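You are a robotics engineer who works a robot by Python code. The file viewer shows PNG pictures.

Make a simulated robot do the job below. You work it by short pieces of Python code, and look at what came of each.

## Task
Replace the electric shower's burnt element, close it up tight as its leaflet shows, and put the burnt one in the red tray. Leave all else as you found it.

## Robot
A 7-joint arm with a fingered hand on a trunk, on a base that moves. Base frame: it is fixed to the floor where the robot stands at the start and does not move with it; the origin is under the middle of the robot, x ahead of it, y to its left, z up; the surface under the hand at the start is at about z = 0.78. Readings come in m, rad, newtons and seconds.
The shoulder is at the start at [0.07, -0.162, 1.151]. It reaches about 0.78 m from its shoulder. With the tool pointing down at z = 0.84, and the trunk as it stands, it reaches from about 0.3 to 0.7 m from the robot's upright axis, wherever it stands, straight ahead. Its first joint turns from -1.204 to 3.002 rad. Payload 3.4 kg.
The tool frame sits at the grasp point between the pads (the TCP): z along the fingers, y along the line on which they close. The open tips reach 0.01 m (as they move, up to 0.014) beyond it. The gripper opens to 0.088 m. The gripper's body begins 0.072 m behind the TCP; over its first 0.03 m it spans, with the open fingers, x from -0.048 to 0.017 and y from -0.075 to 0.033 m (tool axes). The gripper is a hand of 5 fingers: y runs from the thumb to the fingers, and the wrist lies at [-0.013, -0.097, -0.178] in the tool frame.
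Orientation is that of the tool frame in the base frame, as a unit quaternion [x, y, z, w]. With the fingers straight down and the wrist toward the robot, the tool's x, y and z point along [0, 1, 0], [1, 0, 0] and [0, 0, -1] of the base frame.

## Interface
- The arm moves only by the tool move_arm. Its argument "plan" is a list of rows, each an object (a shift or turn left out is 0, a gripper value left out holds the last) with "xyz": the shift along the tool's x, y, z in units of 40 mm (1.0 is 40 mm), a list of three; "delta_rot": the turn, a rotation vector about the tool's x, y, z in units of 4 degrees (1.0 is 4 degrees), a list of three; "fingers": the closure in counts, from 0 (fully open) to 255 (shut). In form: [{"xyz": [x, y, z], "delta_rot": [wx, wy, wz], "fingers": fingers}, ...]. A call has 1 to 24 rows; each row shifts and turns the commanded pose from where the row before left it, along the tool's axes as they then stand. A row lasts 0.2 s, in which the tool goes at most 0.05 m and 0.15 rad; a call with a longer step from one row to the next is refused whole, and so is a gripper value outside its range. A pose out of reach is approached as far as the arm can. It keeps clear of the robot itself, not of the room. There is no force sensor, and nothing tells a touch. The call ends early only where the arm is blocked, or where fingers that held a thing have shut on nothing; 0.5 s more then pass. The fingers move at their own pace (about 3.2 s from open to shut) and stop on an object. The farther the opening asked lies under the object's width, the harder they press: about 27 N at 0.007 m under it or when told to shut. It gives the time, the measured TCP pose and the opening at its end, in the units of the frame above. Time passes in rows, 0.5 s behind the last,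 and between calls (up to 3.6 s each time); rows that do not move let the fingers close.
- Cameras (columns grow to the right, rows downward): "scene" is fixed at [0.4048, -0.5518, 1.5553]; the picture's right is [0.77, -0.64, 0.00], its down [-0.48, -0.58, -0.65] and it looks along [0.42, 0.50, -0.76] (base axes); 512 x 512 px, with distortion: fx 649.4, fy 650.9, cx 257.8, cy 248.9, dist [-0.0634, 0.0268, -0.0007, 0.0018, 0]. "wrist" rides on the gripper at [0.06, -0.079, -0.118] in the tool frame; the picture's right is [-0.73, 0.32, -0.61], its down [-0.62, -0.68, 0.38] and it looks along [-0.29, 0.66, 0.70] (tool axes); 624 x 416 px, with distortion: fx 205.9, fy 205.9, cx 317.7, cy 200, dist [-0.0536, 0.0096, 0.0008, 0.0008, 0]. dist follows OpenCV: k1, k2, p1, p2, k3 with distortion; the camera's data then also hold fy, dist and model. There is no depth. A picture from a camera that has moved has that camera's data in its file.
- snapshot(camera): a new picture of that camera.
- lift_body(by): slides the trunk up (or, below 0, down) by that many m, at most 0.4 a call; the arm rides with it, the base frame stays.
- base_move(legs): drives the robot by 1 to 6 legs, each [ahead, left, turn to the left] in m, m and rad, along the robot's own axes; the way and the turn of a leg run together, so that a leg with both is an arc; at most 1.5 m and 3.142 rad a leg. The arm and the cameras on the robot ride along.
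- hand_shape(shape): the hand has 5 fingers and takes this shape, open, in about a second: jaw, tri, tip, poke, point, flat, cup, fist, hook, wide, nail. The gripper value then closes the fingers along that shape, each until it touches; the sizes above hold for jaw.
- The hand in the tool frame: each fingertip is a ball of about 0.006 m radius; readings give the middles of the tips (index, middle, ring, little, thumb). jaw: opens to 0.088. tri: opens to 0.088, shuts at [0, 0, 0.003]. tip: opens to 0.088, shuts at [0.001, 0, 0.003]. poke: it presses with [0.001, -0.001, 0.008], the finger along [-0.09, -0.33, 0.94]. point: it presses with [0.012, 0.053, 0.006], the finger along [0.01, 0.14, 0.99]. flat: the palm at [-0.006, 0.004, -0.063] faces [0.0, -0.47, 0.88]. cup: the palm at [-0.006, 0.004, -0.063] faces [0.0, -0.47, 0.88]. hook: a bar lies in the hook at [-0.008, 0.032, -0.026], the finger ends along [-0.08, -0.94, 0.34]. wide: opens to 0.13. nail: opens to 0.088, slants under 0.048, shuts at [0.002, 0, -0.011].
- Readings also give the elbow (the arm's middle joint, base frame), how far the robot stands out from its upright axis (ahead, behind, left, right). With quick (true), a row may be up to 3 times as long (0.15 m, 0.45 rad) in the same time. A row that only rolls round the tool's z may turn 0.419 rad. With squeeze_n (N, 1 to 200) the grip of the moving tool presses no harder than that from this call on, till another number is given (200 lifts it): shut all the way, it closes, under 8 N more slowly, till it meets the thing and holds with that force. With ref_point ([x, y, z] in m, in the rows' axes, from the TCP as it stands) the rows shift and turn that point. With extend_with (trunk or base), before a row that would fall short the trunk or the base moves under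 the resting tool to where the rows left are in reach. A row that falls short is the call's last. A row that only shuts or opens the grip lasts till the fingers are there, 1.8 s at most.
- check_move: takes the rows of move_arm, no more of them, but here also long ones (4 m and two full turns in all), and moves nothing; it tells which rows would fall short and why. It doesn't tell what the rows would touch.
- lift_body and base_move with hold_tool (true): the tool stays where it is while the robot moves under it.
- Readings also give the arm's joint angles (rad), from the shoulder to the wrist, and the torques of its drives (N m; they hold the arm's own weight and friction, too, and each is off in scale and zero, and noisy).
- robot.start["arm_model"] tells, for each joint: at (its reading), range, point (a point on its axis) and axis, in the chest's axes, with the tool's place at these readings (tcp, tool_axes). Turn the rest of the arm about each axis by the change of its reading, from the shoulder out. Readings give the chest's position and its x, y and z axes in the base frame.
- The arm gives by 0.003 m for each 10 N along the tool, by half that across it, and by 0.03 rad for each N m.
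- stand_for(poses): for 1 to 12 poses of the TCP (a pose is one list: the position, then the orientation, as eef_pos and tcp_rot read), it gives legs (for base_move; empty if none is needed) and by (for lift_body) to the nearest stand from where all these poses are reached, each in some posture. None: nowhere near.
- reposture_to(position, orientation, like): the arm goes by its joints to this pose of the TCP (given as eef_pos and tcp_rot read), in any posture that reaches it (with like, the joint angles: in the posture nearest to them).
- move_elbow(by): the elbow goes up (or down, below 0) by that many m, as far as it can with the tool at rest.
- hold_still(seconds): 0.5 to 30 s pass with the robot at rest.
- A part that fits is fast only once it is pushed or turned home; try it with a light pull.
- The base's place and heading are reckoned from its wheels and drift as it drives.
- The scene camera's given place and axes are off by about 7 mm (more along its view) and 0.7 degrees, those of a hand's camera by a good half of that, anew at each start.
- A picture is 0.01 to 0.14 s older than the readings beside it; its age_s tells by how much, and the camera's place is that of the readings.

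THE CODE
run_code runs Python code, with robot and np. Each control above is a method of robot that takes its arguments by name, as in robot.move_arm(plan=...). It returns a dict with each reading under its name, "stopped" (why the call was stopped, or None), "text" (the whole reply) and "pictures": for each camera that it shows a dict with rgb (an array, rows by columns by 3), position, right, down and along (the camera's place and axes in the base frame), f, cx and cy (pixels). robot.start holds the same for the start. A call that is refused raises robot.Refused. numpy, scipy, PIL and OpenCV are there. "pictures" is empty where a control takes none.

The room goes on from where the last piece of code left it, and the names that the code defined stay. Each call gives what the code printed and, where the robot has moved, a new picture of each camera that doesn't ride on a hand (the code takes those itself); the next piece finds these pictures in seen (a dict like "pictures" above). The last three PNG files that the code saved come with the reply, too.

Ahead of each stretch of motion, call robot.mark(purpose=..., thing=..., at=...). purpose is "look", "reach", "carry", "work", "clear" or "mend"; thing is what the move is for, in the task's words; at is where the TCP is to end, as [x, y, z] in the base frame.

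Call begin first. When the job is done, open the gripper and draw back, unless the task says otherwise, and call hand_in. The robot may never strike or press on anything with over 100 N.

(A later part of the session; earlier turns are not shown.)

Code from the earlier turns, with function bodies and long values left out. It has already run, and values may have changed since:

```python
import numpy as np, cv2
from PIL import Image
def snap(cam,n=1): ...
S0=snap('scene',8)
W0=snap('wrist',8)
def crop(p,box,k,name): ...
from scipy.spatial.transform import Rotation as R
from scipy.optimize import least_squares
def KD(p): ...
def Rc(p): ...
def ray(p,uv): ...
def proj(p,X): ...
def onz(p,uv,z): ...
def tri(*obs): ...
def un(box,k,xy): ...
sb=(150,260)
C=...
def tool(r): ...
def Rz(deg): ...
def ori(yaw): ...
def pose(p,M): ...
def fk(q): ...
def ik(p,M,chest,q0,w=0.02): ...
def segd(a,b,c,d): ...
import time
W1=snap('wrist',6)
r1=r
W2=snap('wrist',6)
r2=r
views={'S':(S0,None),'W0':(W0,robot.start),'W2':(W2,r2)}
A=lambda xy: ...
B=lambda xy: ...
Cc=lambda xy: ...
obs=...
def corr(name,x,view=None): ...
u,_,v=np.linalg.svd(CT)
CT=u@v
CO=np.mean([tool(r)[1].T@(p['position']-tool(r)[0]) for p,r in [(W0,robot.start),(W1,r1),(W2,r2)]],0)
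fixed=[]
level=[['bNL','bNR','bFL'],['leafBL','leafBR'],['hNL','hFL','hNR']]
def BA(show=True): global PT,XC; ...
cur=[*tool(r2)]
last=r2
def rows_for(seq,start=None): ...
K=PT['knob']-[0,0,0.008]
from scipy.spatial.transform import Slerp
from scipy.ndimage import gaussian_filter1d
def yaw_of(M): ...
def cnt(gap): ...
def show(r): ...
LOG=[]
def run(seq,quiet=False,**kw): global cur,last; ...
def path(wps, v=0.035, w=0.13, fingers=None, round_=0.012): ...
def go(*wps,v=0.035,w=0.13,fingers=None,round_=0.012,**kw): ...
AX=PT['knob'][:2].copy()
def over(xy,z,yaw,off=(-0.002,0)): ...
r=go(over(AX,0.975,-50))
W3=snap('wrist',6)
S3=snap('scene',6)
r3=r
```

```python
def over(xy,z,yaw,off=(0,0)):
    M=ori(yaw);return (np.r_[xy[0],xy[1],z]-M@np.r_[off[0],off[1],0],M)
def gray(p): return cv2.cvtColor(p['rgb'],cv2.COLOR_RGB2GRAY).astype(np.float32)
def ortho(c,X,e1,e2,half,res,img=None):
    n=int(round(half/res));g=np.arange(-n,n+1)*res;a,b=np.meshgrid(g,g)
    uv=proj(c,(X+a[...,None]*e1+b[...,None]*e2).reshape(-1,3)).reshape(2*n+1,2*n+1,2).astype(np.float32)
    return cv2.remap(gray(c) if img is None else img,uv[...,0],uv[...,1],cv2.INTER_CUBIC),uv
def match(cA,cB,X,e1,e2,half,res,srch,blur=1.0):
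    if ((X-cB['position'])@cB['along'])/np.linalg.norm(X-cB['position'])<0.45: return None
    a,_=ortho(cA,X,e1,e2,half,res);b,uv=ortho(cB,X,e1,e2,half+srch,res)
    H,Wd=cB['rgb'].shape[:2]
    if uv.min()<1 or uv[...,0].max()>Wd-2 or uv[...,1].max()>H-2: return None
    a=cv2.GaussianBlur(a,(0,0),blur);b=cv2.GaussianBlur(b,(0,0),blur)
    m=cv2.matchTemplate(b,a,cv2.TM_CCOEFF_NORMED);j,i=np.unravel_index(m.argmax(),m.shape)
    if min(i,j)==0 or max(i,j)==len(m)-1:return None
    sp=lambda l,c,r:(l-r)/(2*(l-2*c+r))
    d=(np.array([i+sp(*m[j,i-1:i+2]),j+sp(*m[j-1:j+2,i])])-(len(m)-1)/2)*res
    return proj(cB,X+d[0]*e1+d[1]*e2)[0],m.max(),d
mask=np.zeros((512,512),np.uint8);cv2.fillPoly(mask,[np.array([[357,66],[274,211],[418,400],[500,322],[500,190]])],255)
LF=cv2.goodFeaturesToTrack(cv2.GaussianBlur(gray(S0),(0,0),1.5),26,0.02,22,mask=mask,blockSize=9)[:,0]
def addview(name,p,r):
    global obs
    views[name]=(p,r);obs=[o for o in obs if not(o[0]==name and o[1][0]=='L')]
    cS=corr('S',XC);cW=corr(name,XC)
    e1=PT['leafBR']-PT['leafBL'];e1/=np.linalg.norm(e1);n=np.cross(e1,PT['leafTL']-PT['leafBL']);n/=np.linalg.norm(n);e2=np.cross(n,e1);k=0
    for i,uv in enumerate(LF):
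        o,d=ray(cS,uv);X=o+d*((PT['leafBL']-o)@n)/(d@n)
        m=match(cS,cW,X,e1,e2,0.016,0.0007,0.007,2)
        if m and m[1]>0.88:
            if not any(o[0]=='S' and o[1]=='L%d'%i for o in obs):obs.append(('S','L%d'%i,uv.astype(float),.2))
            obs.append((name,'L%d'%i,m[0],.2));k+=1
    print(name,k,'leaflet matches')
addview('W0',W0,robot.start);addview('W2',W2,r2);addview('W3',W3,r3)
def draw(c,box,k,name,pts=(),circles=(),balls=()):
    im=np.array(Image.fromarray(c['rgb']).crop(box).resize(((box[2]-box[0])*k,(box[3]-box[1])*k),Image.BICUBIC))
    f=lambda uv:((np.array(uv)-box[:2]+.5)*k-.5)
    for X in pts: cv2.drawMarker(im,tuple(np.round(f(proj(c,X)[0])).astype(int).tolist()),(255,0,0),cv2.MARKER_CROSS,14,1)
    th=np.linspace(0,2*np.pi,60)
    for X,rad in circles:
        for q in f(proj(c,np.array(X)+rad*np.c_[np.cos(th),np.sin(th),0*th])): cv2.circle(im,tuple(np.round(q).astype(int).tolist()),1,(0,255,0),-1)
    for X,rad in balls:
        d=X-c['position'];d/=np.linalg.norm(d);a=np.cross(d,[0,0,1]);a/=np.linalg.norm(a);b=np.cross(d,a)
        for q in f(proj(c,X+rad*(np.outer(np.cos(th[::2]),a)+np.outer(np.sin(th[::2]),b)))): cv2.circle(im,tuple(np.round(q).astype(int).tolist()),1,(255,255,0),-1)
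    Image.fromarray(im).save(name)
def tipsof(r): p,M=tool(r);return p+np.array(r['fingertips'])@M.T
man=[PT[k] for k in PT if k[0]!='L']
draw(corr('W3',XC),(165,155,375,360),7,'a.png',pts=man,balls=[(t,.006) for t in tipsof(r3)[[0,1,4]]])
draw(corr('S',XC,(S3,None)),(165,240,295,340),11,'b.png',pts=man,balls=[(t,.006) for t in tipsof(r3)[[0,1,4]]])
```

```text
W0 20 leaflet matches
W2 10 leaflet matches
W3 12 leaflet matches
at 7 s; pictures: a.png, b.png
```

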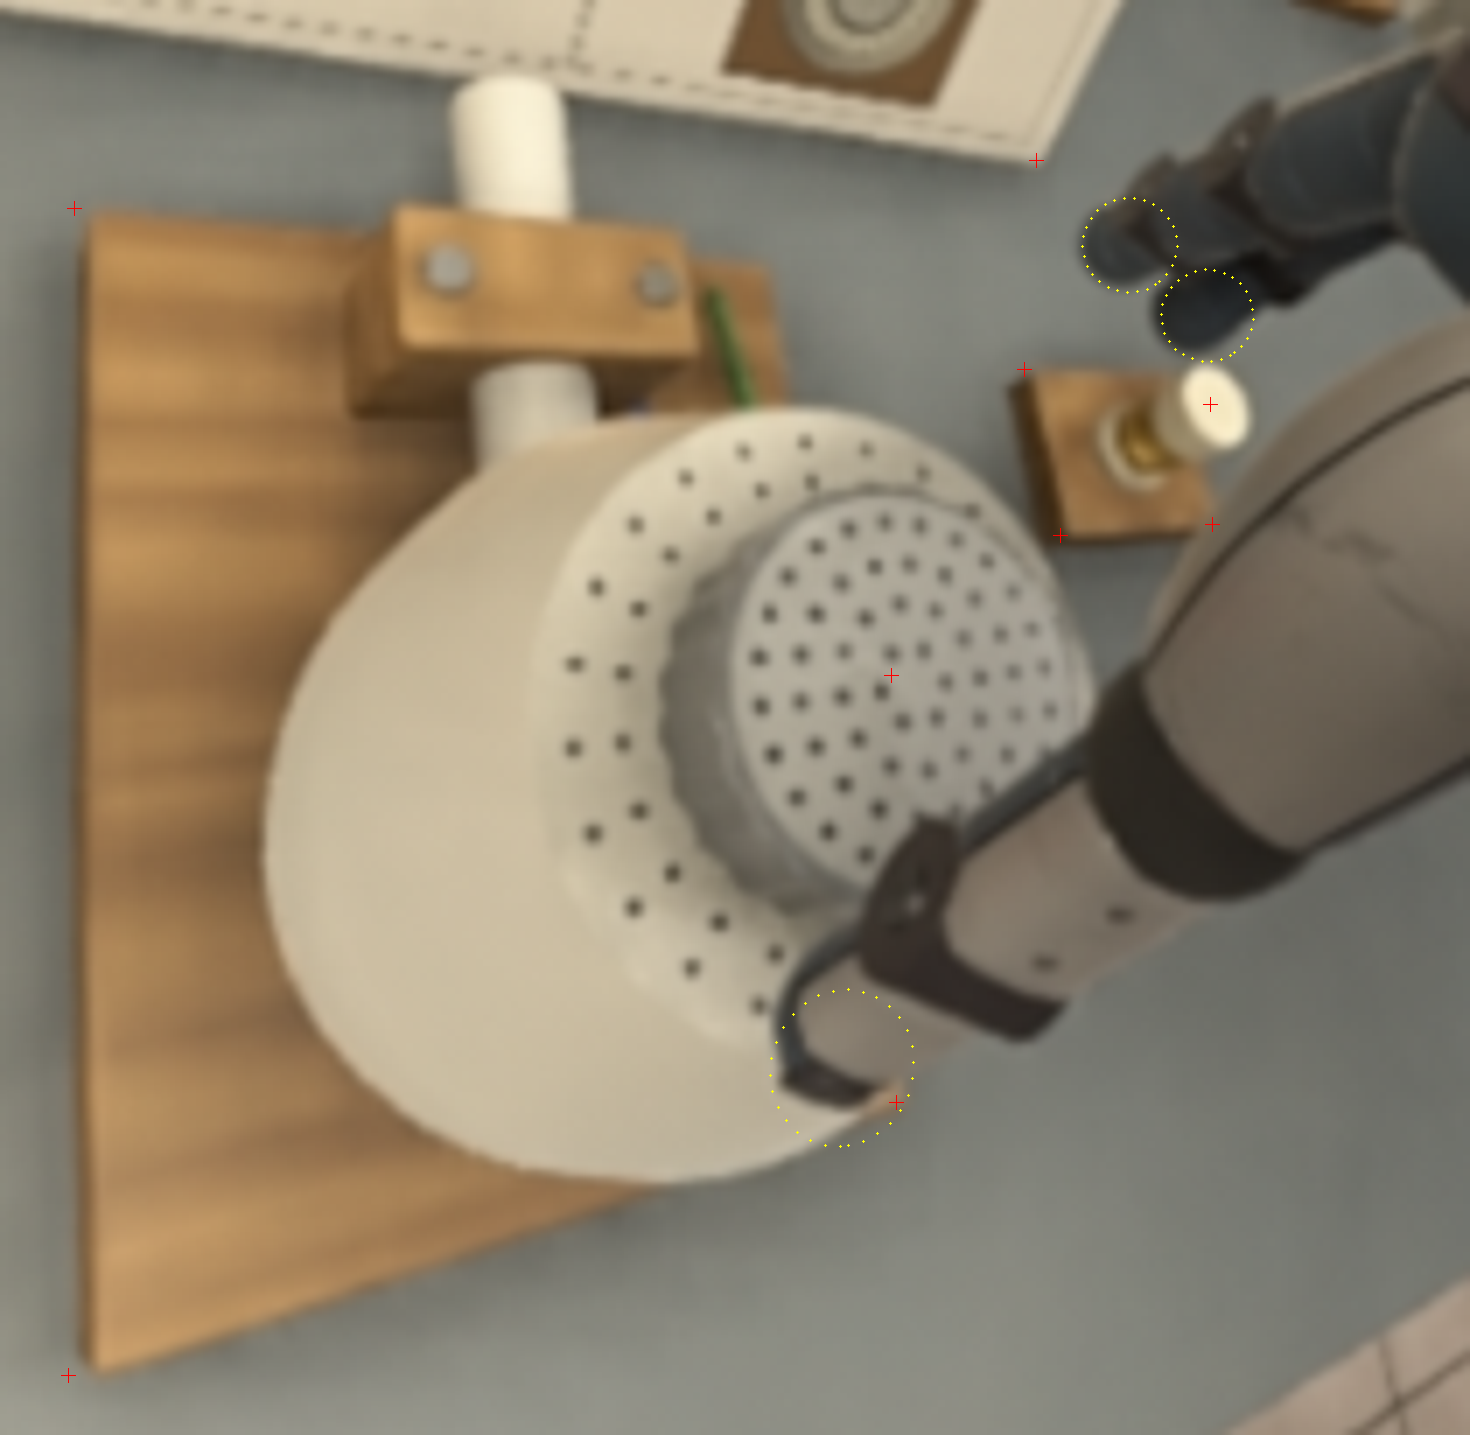

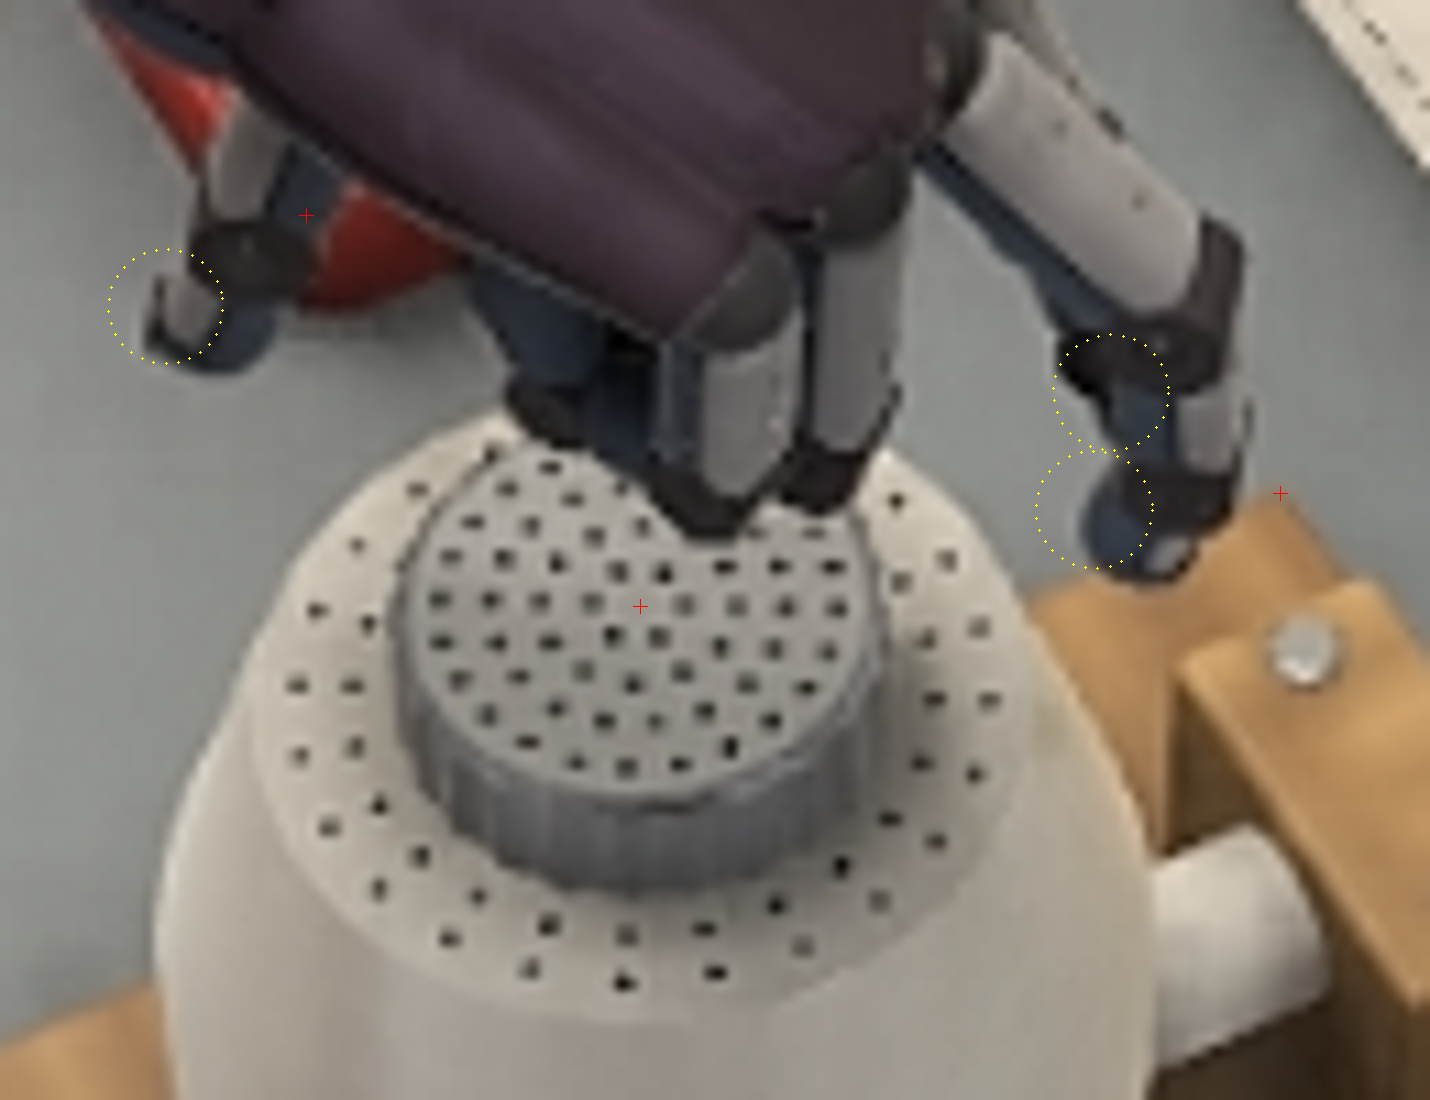

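```python
A3=lambda xy:un((165,155),7,xy);B3=lambda xy:un((165,240),11,xy)
obs=[o for o in obs if not(o[1]=='knob' and o[0] in('S','W2'))]
obs+=[('W3','knob',A3((913.7,686)),.15),('S','knob',B3((638.7,603.7)),.15),('W2','knob',B((452.3,528)),.15),
('W3','bFL',A3((88,214)),.7),('W3','bNL',A3((94,1376)),.7),('W3','leafBR',A3((1038,165)),.5),('W3','el',A3((1215,407)),.3),('W3','hFL',A3((1031,372)),.6),('W3','hNL',A3((1066,538)),.6),
('W3','sc1',A3((450,269)),.3),('W3','sc2',A3((658,283)),.3),('S','sc1',B3((1304,650)),.3),('S','sc2',un((100,150),6,(1198,1028)),.3),
('W3','bFR',A3((772,265)),.6),('S','bFR',un(sb,6,(1117,607)),.6),('W2','bFR',B((562,62)),.8)]
level[0].append('bFR')
t=tipsof(r3)
fixed=[('S',t[4],B3((213,320)),.7),('S',t[1],B3((1138,528)),.5),('W3',t[0],A3((1124,238)),.8),('W3',t[1],A3((1200,305)),.8)]
import io,contextlib
def BAq():
    f=io.StringIO()
    with contextlib.redirect_stdout(f):BA()
    print('\n'.join(l for l in f.getvalue().splitlines() if not l.startswith('L')))
t0=time.time();BAq();print(time.time()-t0)
k=PT['knob'];AX=k[:2].copy()
circ=[(k,.026),(k-[0,0,.016],.027),(k-[0,0,.016],.042),(k-[0,0,.08],.057)]
draw(corr('W3',XC),(165,155,375,360),7,'a.png',circles=circ,balls=[(t,.006) for t in tipsof(r3)[[0,1,4]]])
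draw(corr('S',XC,(S3,None)),(165,240,295,390),9,'b.png',circles=circ,balls=[(t,.006) for t in tipsof(r3)[[0,1,4]]])
draw(corr('W2',XC),(220,280,345,410),9,'c.png',circles=circ)
```

```text
cost 18.98609668929391 
x [-0.0007  0.0016  0.0035 -0.005  -0.0048  0.0023  0.0015 -0.0053 -0.0035
  0.0032 -0.0023  0.0023  0.0018  0.0002  0.0003] 
sd [0.0025 0.0023 0.0029 0.0023 0.0026 0.0038 0.0008 0.0008 0.001  0.0021
 0.0022 0.0037 0.0011 0.0017 0.002 ]
bFL [ 0.8088 -0.1225  0.7979] [0.0011 0.0009 0.0013]
bFR [ 0.7814 -0.268   0.7978] [0.0011 0.0011 0.0013]
bNL [ 0.6149 -0.0855  0.7976] [0.0008 0.0008 0.0013]
bNR [ 0.5869 -0.232   0.7979] [0.0008 0.0008 0.0013]
el [ 0.7113 -0.3715  0.8314] [0.0009 0.0011 0.0012]
hFL [ 0.7415 -0.3468  0.7918] [0.001  0.0011 0.0014]
hNL [ 0.6926 -0.3375  0.7917] [0.0009 0.0011 0.0014]
hNR [ 0.6818 -0.3968  0.7919] [0.0011 0.0013 0.0014]
knob [ 0.6687 -0.1715  0.9424] [0.0004 0.0004 0.0006]
leaf2 [0.9458 0.3301 0.7177] [0.0043 0.0047 0.0048]
leafBL [0.8912 0.0198 0.7835] [0.0019 0.0015 0.0017]
leafBR [ 0.8116 -0.3907  0.7833] [0.0013 0.0014 0.0016]
leafTL [ 1.0374 -0.0098  1.0436] [0.0023 0.0017 0.0013]
sc1 [ 0.7703 -0.1694  0.8447] [0.0008 0.0007 0.0011]
sc2 [ 0.763  -0.2103  0.8442] [0.0007 0.0007 0.0011]
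trayA [0.7536 0.1173 0.8067] [0.0037 0.0042 0.0054]
trayB [0.8466 0.1039 0.8041] [0.0043 0.0041 0.0052]
trayC [ 0.825  -0.0207  0.805 ] [0.0034 0.0029 0.0046]
trayD [ 0.7346 -0.0027  0.801 ] [0.0029 0.0028 0.0047]
[]
fixed [-0.2 -0.   0.1 -0.5  0.2  0.2  0.   0.4]
14.330268383026123
at 7 s; pictures: a.png, b.png, c.png
```

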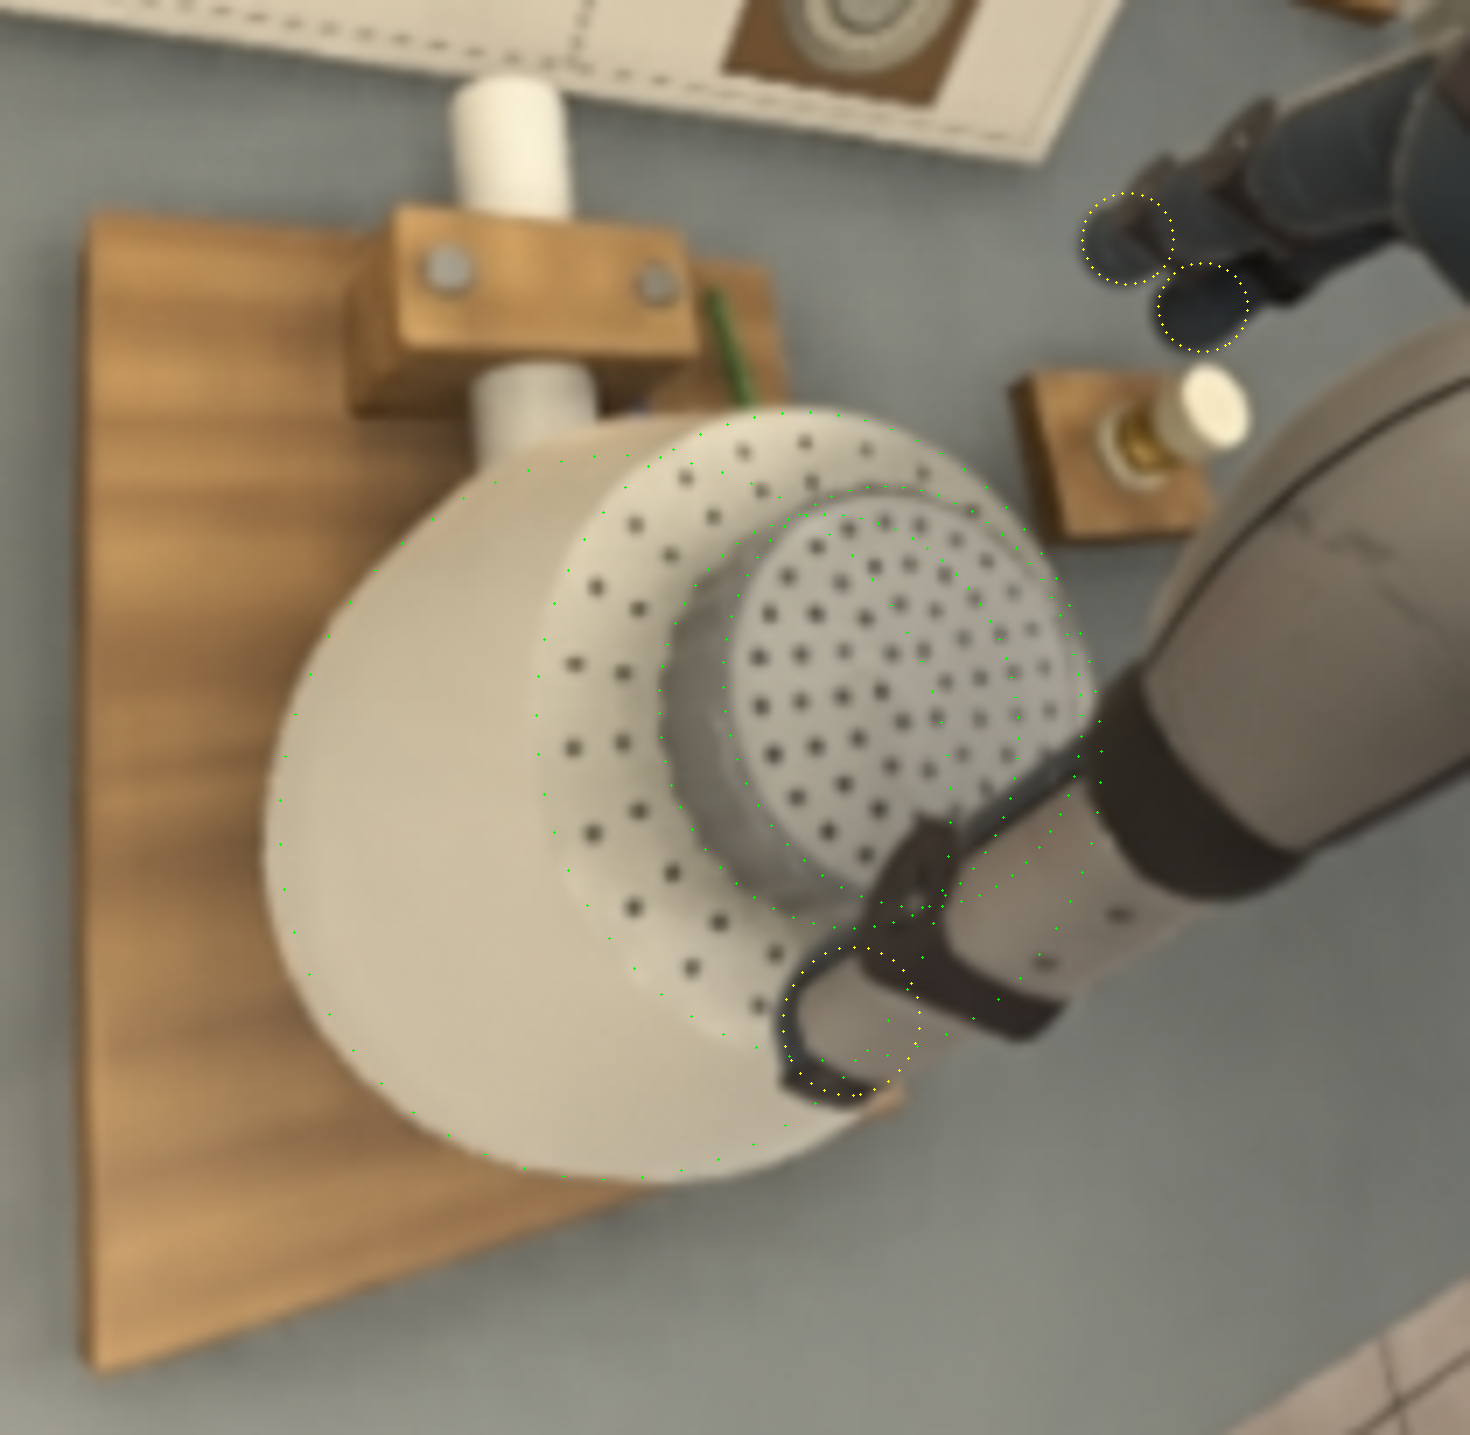

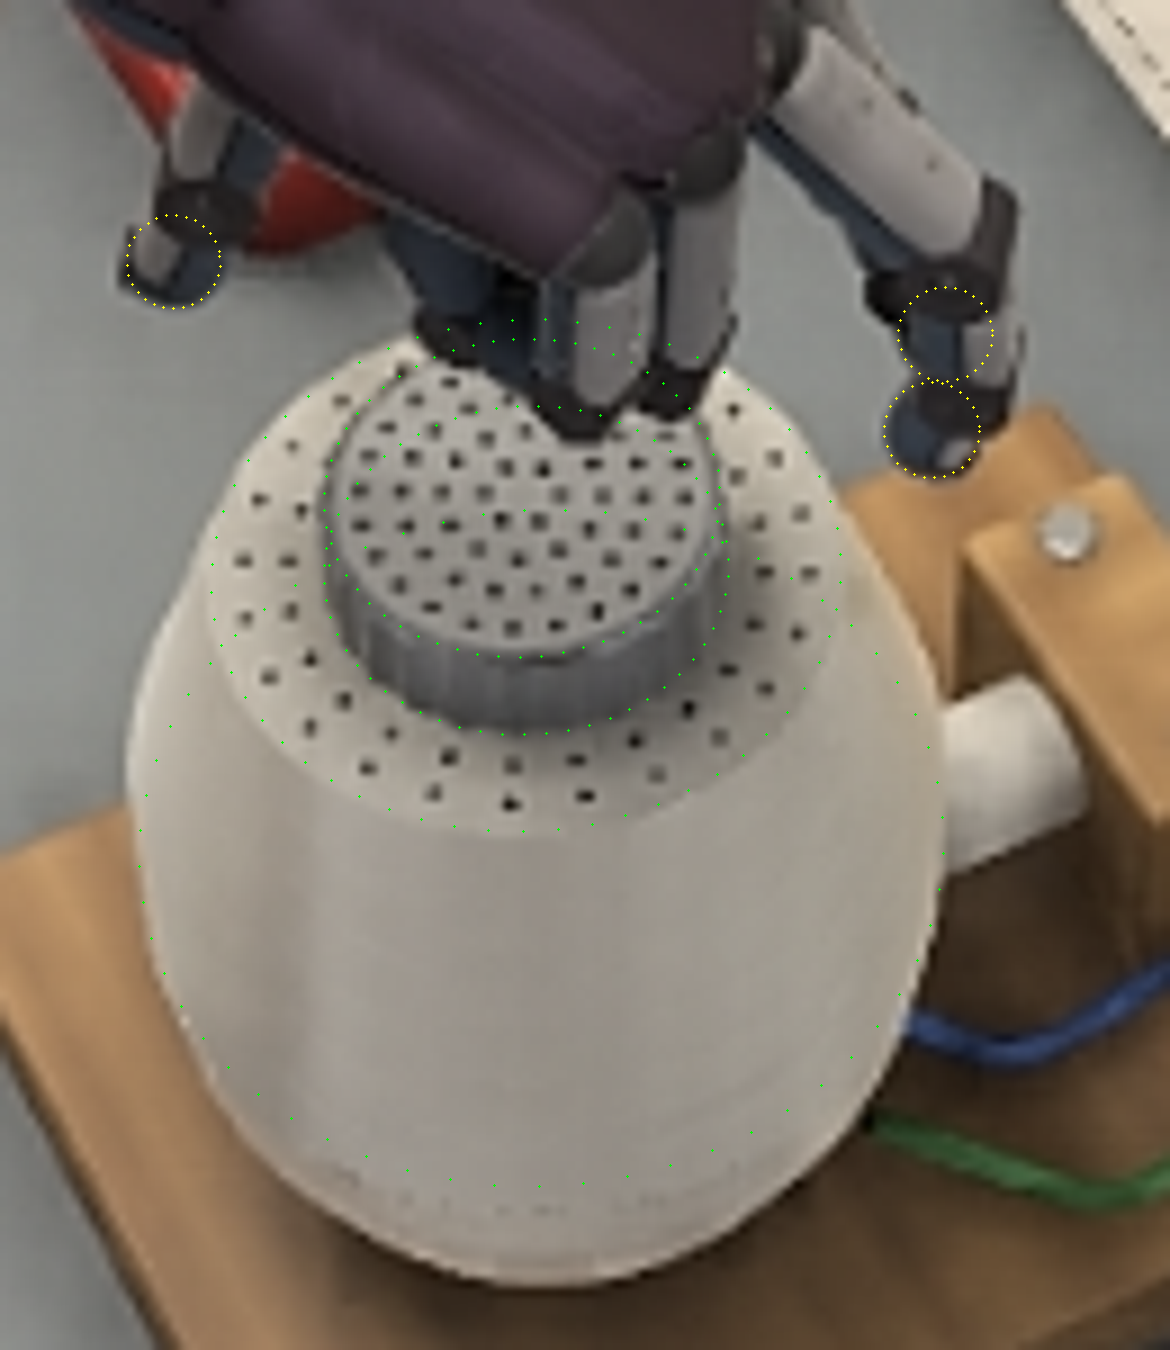

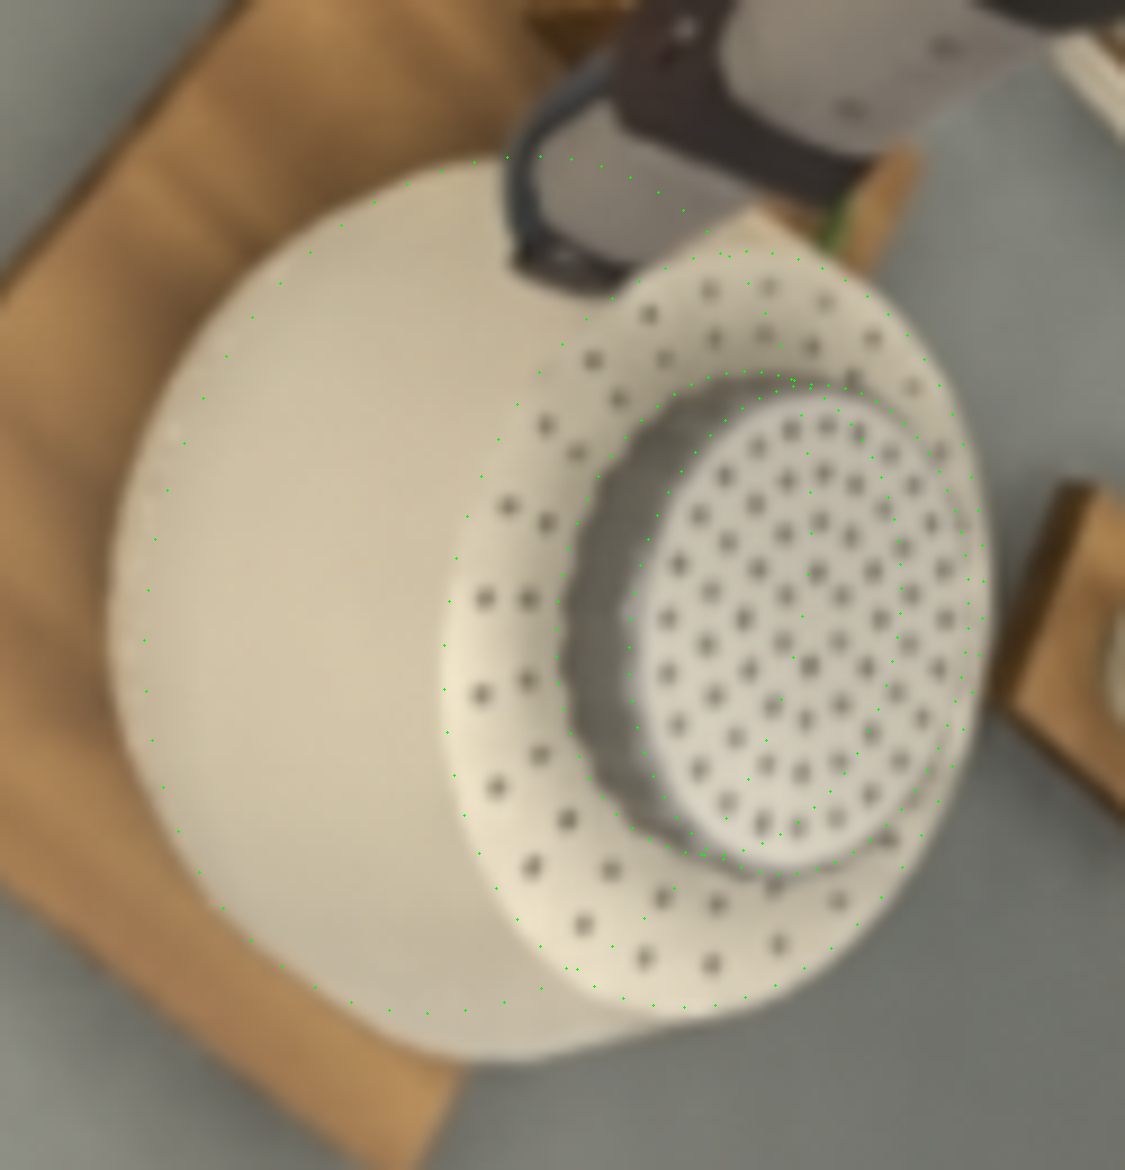

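```python
def cS(p): return corr('S',XC,(p,None))
def cW(p): return corr('W',XC,(p,None))
def look(n=4,sbox=(130,200,350,440),wbox=(170,130,410,370),k=5):
    global Sx,Wx
    Sx=snap('scene',n);Wx=snap('wrist',n)
    a=Image.fromarray(Sx['rgb']).crop(sbox);b=Image.fromarray(Wx['rgb']).crop(wbox)
    H=800;a=a.resize((int(a.width*H/a.height),H),Image.BICUBIC);b=b.resize((int(b.width*H/b.height),H),Image.BICUBIC)
    im=Image.new('RGB',(a.width+b.width,H));im.paste(a,(0,0));im.paste(b,(a.width,0));im.save('look.png')
    return Sx,Wx,last
robot.mark(purpose='reach',thing="electric shower's cover",at=[float(AX[0]),float(AX[1]),0.9415])
r=go(over(AX,0.96,-50),over(AX,0.9415,-50),v=0.014,fingers=cnt(0.07),round_=0.004);print(r['fingertips'])
r=run([(cur[0],cur[1],255)],squeeze_n=27);print(r['fingertips'])
V4=look()
```

```text
t 8.9 stop None pos [ 0.6676 -0.1709  0.9436] err mm [-1.1  0.6  2.1] rot err deg [ 0.    0.   -0.01] yaw -50.0 gap 0.0723
   q [1.676, 0.925, -2.215, 2.026, 0.773, -1.388, 2.224] tq [11.04, -0.1, 3.91, 0.48, -0.31, -0.35, -0.07]
[[0.0073, 0.0408, 0.0044], [-0.0066, 0.0409, 0.0028], [-0.0209, -0.0058, -0.0474], [-0.0293, -0.0065, -0.0519], [-0.0002, -0.0402, 0.0029]]
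t 11.0 stop None pos [ 0.6673 -0.1705  0.9438] err mm [-1.4  1.   2.3] rot err deg [ 0.    0.   -0.01] yaw -50.0 gap 0.0416
   q [1.676, 0.923, -2.215, 2.028, 0.775, -1.391, 2.225] tq [11.62, -0.08, 4.85, -0.2, -0.33, 0.07, -0.09]
[[0.0061, 0.0311, 0.0045], [-0.007, 0.0302, 0.0027], [-0.0205, -0.0059, -0.0498], [-0.0306, -0.0069, -0.0543], [0.0, -0.0291, 0.0035]]
at 11 s; pictures: scene, look.png
```

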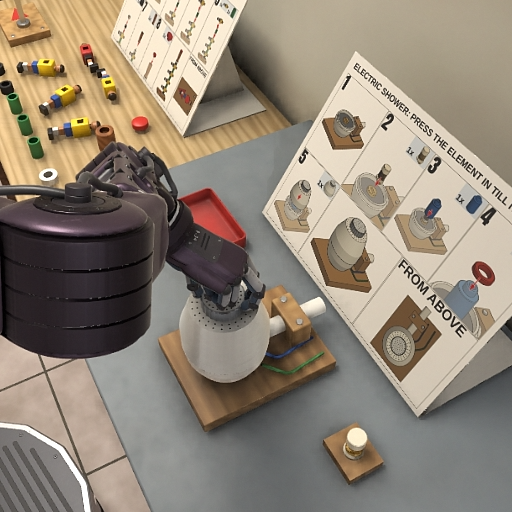

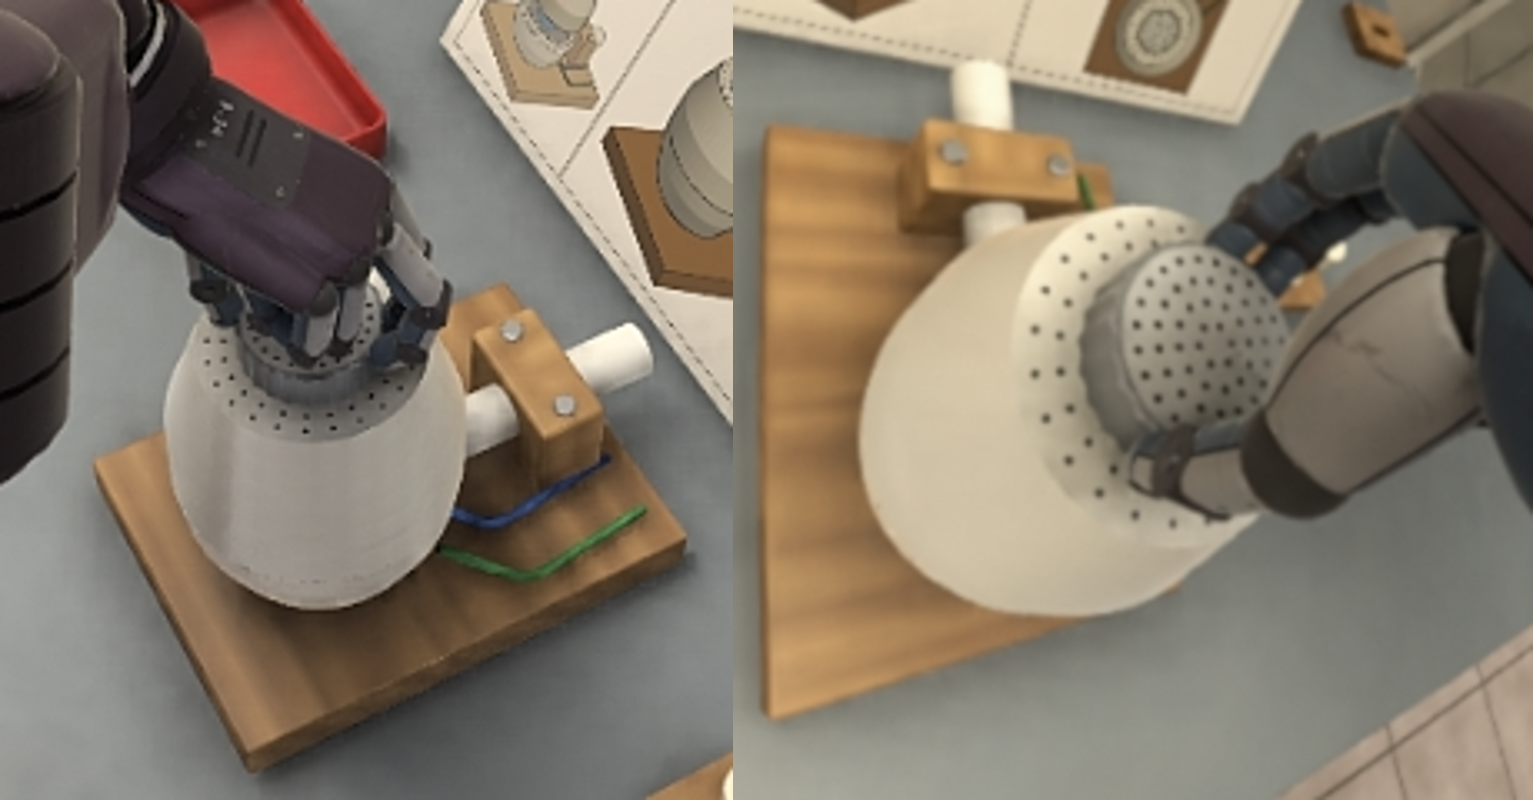

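```python
print(last['text'])
robot.mark(purpose='reach',thing="electric shower's cover",at=[float(AX[0]),float(AX[1]),0.938])
p,M=over(AX+[0.001,-0.0007],0.9362,-50)
r=run([(cur[0],cur[1],cnt(0.058)),(p,M),(p,M),(p,M,255)]);print(r['fingertips'])
V4=look()
robot.mark(purpose='work',thing="electric shower's cover",at=[float(AX[0]),float(AX[1]),0.938])
r=run([(p,ori(y)) for y in (-47,-42,-36,-30,-25)]);print(r['fingertips'])
V5=look()
crop(V4[1],(170,130,410,370),4,'a.png')
```

```text
time_s: 11.0
eef_pos: [0.6673, -0.1705, 0.9438]
tcp_rot: [0.94, 0.342, 0.0, 0.0]
finger_gap: 0.0416
shape: tri
fingertips: [[0.0061, 0.0311, 0.0045], [-0.007, 0.0302, 0.0027], [-0.0205, -0.0059, -0.0498], [-0.0306, -0.0069, -0.0543], [0.0, -0.0291, 0.0035]]
joint angles: [1.676, 0.923, -2.215, 2.028, 0.775, -1.391, 2.225]
joint torques: [11.62, -0.08, 4.85, -0.2, -0.33, 0.07, -0.09]
elbow: [0.4734, -0.2924, 1.2576]
joints allow a turn about the tool's z of: [1.396, -1.222]
trunk travel left (down, up): [-0.737, 0.203]
robot x, y, heading: [0.2015, 0.1018, 0.004]
stands out: [0.509, 0.261, 0.261, 0.471]
chest position: [0.2008, 0.0985, 1.2536]
chest axes: [[1.0, 0.001, -0.0005], [-0.001, 1.0, 0.0021], [0.0005, -0.0021, 1.0]]
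t 14.0 stop None pos [ 0.6694 -0.1722  0.9381] err mm [-0.3 -0.   1.9] rot err deg [ 0.04 -0.11 -0.01] yaw -50.0 gap 0.0401
   q [1.66, 0.918, -2.215, 2.012, 0.764, -1.379, 2.227] tq [11.49, 0.16, 4.03, 0.22, -0.26, -0.06, -0.11]
[[0.0072, 0.0292, 0.0038], [-0.0073, 0.0286, 0.0021], [-0.0198, -0.0056, -0.0498], [-0.0306, -0.0069, -0.0543], [0.0001, -0.0296, 0.0032]]
t 15.5 stop None pos [ 0.6698 -0.1714  0.9383] err mm [0.1 0.8 2.1] rot err deg [-0.25 -0.03 -0.58] yaw -25.6 gap 0.0382
   q [1.672, 1.063, -2.22, 2.075, 0.593, -1.138, 1.848] tq [9.12, -0.95, 4.02, 1.04, -0.32, 0.38, -0.23]
[[0.0078, 0.029, 0.0035], [-0.0073, 0.0289, 0.0043], [-0.0213, -0.0044, -0.0562], [-0.031, -0.0056, -0.0583], [-0.0009, -0.0286, 0.0026]]
at 16 s; pictures: scene, look.png, a.png
```

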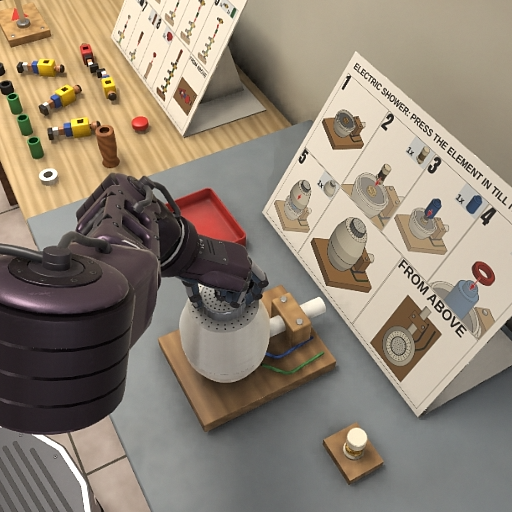

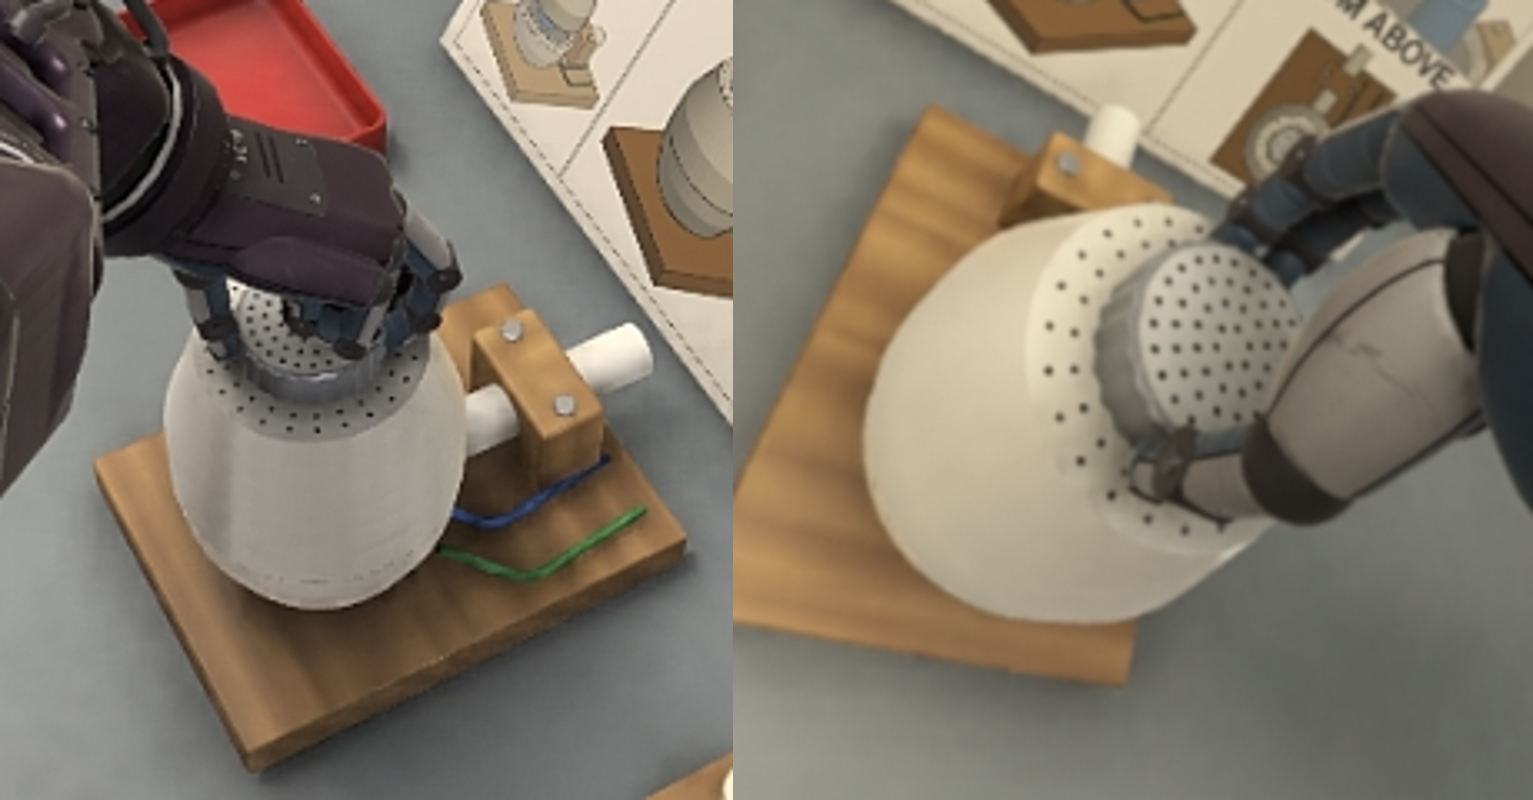

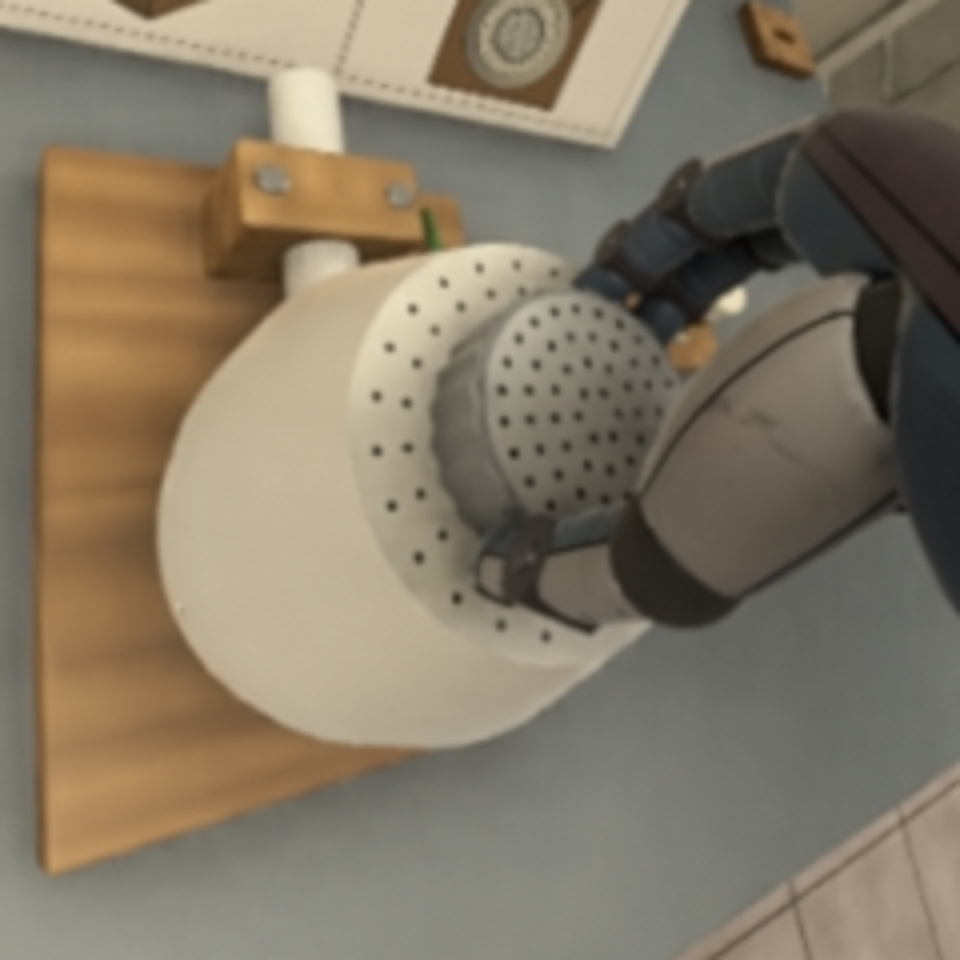

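```python
from scipy import ndimage as ndi
from scipy.spatial import cKDTree
def dots(p,s=1.0,thr=4):
    g=gray(p);d=ndi.gaussian_filter(g,2.2*s)-ndi.gaussian_filter(g,0.8*s)
    m=(d==ndi.maximum_filter(d,3))&(d>thr);m[:2]=m[-2:]=False;m[:,:2]=m[:,-2:]=False;out=[]
    for j,i in zip(*np.nonzero(m)):
        xx=d[j,i-1]-2*d[j,i]+d[j,i+1];yy=d[j-1,i]-2*d[j,i]+d[j+1,i];xy=(d[j+1,i+1]+d[j-1,i-1]-d[j+1,i-1]-d[j-1,i+1])/4
        if (xx*yy-xy*xy)/(xx+yy)**2<0.17:continue
        o=-np.linalg.solve([[xx,xy],[xy,yy]],[(d[j,i+1]-d[j,i-1])/2,(d[j+1,i]-d[j-1,i])/2]);out.append([i+o[0],j+o[1]])
    return np.array(out)
KN=PT['knob'].copy()
c=cW(W2);D=dots(W2)
X=np.array([onz(c,uv,KN[2]) for uv in D])-KN;rr=np.hypot(X[:,0],X[:,1]);an=np.arctan2(X[:,1],X[:,0])
print(np.sort(rr[rr<.024]).round(4))
MOD=[]
for lo,hi,n in [(0,.007,6),(.008,.013,12),(.014,.018,18),(.019,.023,24)]:
    s=(rr>lo)&(rr<hi);z=np.exp(1j*n*an[s]).mean();print(n,s.sum(),rr[s].mean(),abs(z),np.degrees(np.angle(z))/n)
    a=np.angle(z)/n+np.arange(n)*2*np.pi/n;MOD+=list(np.c_[rr[s].mean()*np.cos(a),rr[s].mean()*np.sin(a),0*a])
X=np.array([onz(c,uv,KN[2]-.016) for uv in D])-KN;rr=np.hypot(X[:,0],X[:,1]);an=np.arctan2(X[:,1],X[:,0])
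kk=np.array([np.linalg.norm(onz(c,uv,KN[2])-KN) for uv in D])>.028
for lo,hi,n in [(.0295,.034,24),(.035,.040,24)]:
    s=(rr>lo)&(rr<hi)&kk;z=np.exp(1j*n*an[s]).mean();print(n,s.sum(),rr[s].mean(),rr[s].std(),abs(z),np.degrees(np.angle(z))/n)
    a=np.angle(z)/n+np.arange(n)*2*np.pi/n;MOD+=list(np.c_[rr[s].mean()*np.cos(a),rr[s].mean()*np.sin(a),0*a-.016])
MOD=np.array(MOD)
def coverpose(p,guess=None,dzs=(0,.001,.002,.003,.004,.006)):
    c=cW(p);D=dots(p);T=cKDTree(D);g=KN if guess is None else np.array(guess);cand=[]
    for dz in dzs:
      for dx in (-.001,0,.001):
       for dy in (-.001,0,.001):
        for a in np.arange(0,60,2.):
            d,_=T.query(proj(c,g+[dx,dy,dz]+MOD@Rz(a).T));cand.append((np.minimum(d,2.).mean(),dx,dy,dz,a))
    best=None
    for _,dx,dy,dz,a in sorted(cand)[:6]:
        x=np.array([dx,dy,dz,0,0,a])
        F=lambda x:proj(c,g+x[:3]+MOD@(R.from_rotvec([x[3],x[4],0]).as_matrix()@Rz(x[5])).T)
        for th in (2.5,2,1.5,1):
            d,i=T.query(F(x));s=d<th
            if s.sum()<6:break
            x=least_squares(lambda x:np.r_[(F(x)[s]-D[i[s]]).ravel(),x[3:5]*3],x,x_scale=[.001]*3+[.01,.01,1]).x
        d,i=T.query(F(x));sc=(d<.7).sum()
        if best is None or sc>best[0]:best=(sc,x)
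    sc,x=best;print('cover: n',sc,'from start mm',np.round((g+x[:3]-KN)*1e3,2),'tilt deg',np.round(np.degrees(x[3:5]),2),'turn mod 60: %.1f'%x[5]);return g+x[:3],x
for p in (W3,V4[1],V5[1]): coverpose(p)
```

```text
[0.0043 0.0045 0.0049 0.0051 0.0054 0.0056 0.0097 0.0098 0.0099 0.01
 0.0103 0.0105 0.0106 0.0107 0.011  0.011  0.011  0.0112 0.0152 0.0152
 0.0153 0.0154 0.0154 0.0156 0.0156 0.0158 0.0159 0.0159 0.0161 0.0163
 0.0163 0.0164 0.0164 0.0164 0.0165 0.0166 0.0204 0.0205 0.0205 0.0206
 0.0206 0.0206 0.0207 0.0208 0.021  0.0211 0.0211 0.0213 0.0213 0.0214
 0.0215 0.0216 0.0216 0.0217 0.0218 0.0218 0.0219 0.022  0.0221 0.0221]
6 6 0.004959469063023754 0.8352456837833748 19.201616482999608
12 12 0.010484633562617992 0.8554691440322282 -10.778838137117072
18 18 0.015900178786922355 0.8612734280835204 -0.7663025119767499
24 24 0.021256821262966654 0.8558012255599744 4.208638867768417
24 14 0.03156197691678938 0.0002797233463129385 0.9372725576677401 4.338744866769839
24 18 0.03752728034946501 0.00030705404885242316 0.9593198261126855 4.318067709691696
cover: n 78 from start mm [ 0.08  0.01 -0.63] tilt deg [ 0.39 -0.35] turn mod 60: 0.0
cover: n 70 from start mm [-0.01 -0.22  1.17] tilt deg [ 0.06 -0.05] turn mod 60: -0.1
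cover: n 71 from start mm [ 0.05 -0.65  1.6 ] tilt deg [ 0.17 -0.17] turn mod 60: 22.8
at 16 s; pictures: none, as the robot has not moved
```

```python
def turn(y0,y1,dz,step=13,fingers=None,xy=None):
    n=int(np.ceil(abs(y1-y0)/step+1.0));st=np.ones(n);st[0]=.5;st[-1]=.5;u=np.cumsum(st)/st.sum()
    p0=cur[0].copy();p1=p0+[0,0,dz]
    if xy is not None:p1[:2]=xy
    return [(p0+(p1-p0)*a,ori(y0+(y1-y0)*a),fingers) for a in u]
r=run(turn(-25,40,0.002,step=10,xy=AX+[0.0005,-0.0005]));print(r['fingertips'])
V6=look();coverpose(Wx)
```

```text
t 17.5 stop None pos [ 0.6695 -0.1721  0.9405] err mm [ 0.3 -0.1  2.3] rot err deg [ 0.35  0.21 -0.16] yaw 39.8 gap 0.0378
   q [1.77, 1.199, -2.316, 1.805, 1.676, -0.37, -0.234] tq [10.58, -2.09, 6.23, 0.34, 0.09, 0.76, -0.07]
[[0.0075, 0.0278, 0.0034], [-0.0074, 0.0279, 0.0032], [-0.0213, -0.0044, -0.0562], [-0.031, -0.0056, -0.0583], [0.0004, -0.0299, 0.0023]]
cover: n 69 from start mm [ 0.26 -1.69  1.33] tilt deg [ 0.19 -0.18] turn mod 60: 28.0
at 18 s; pictures: scene, look.png
```

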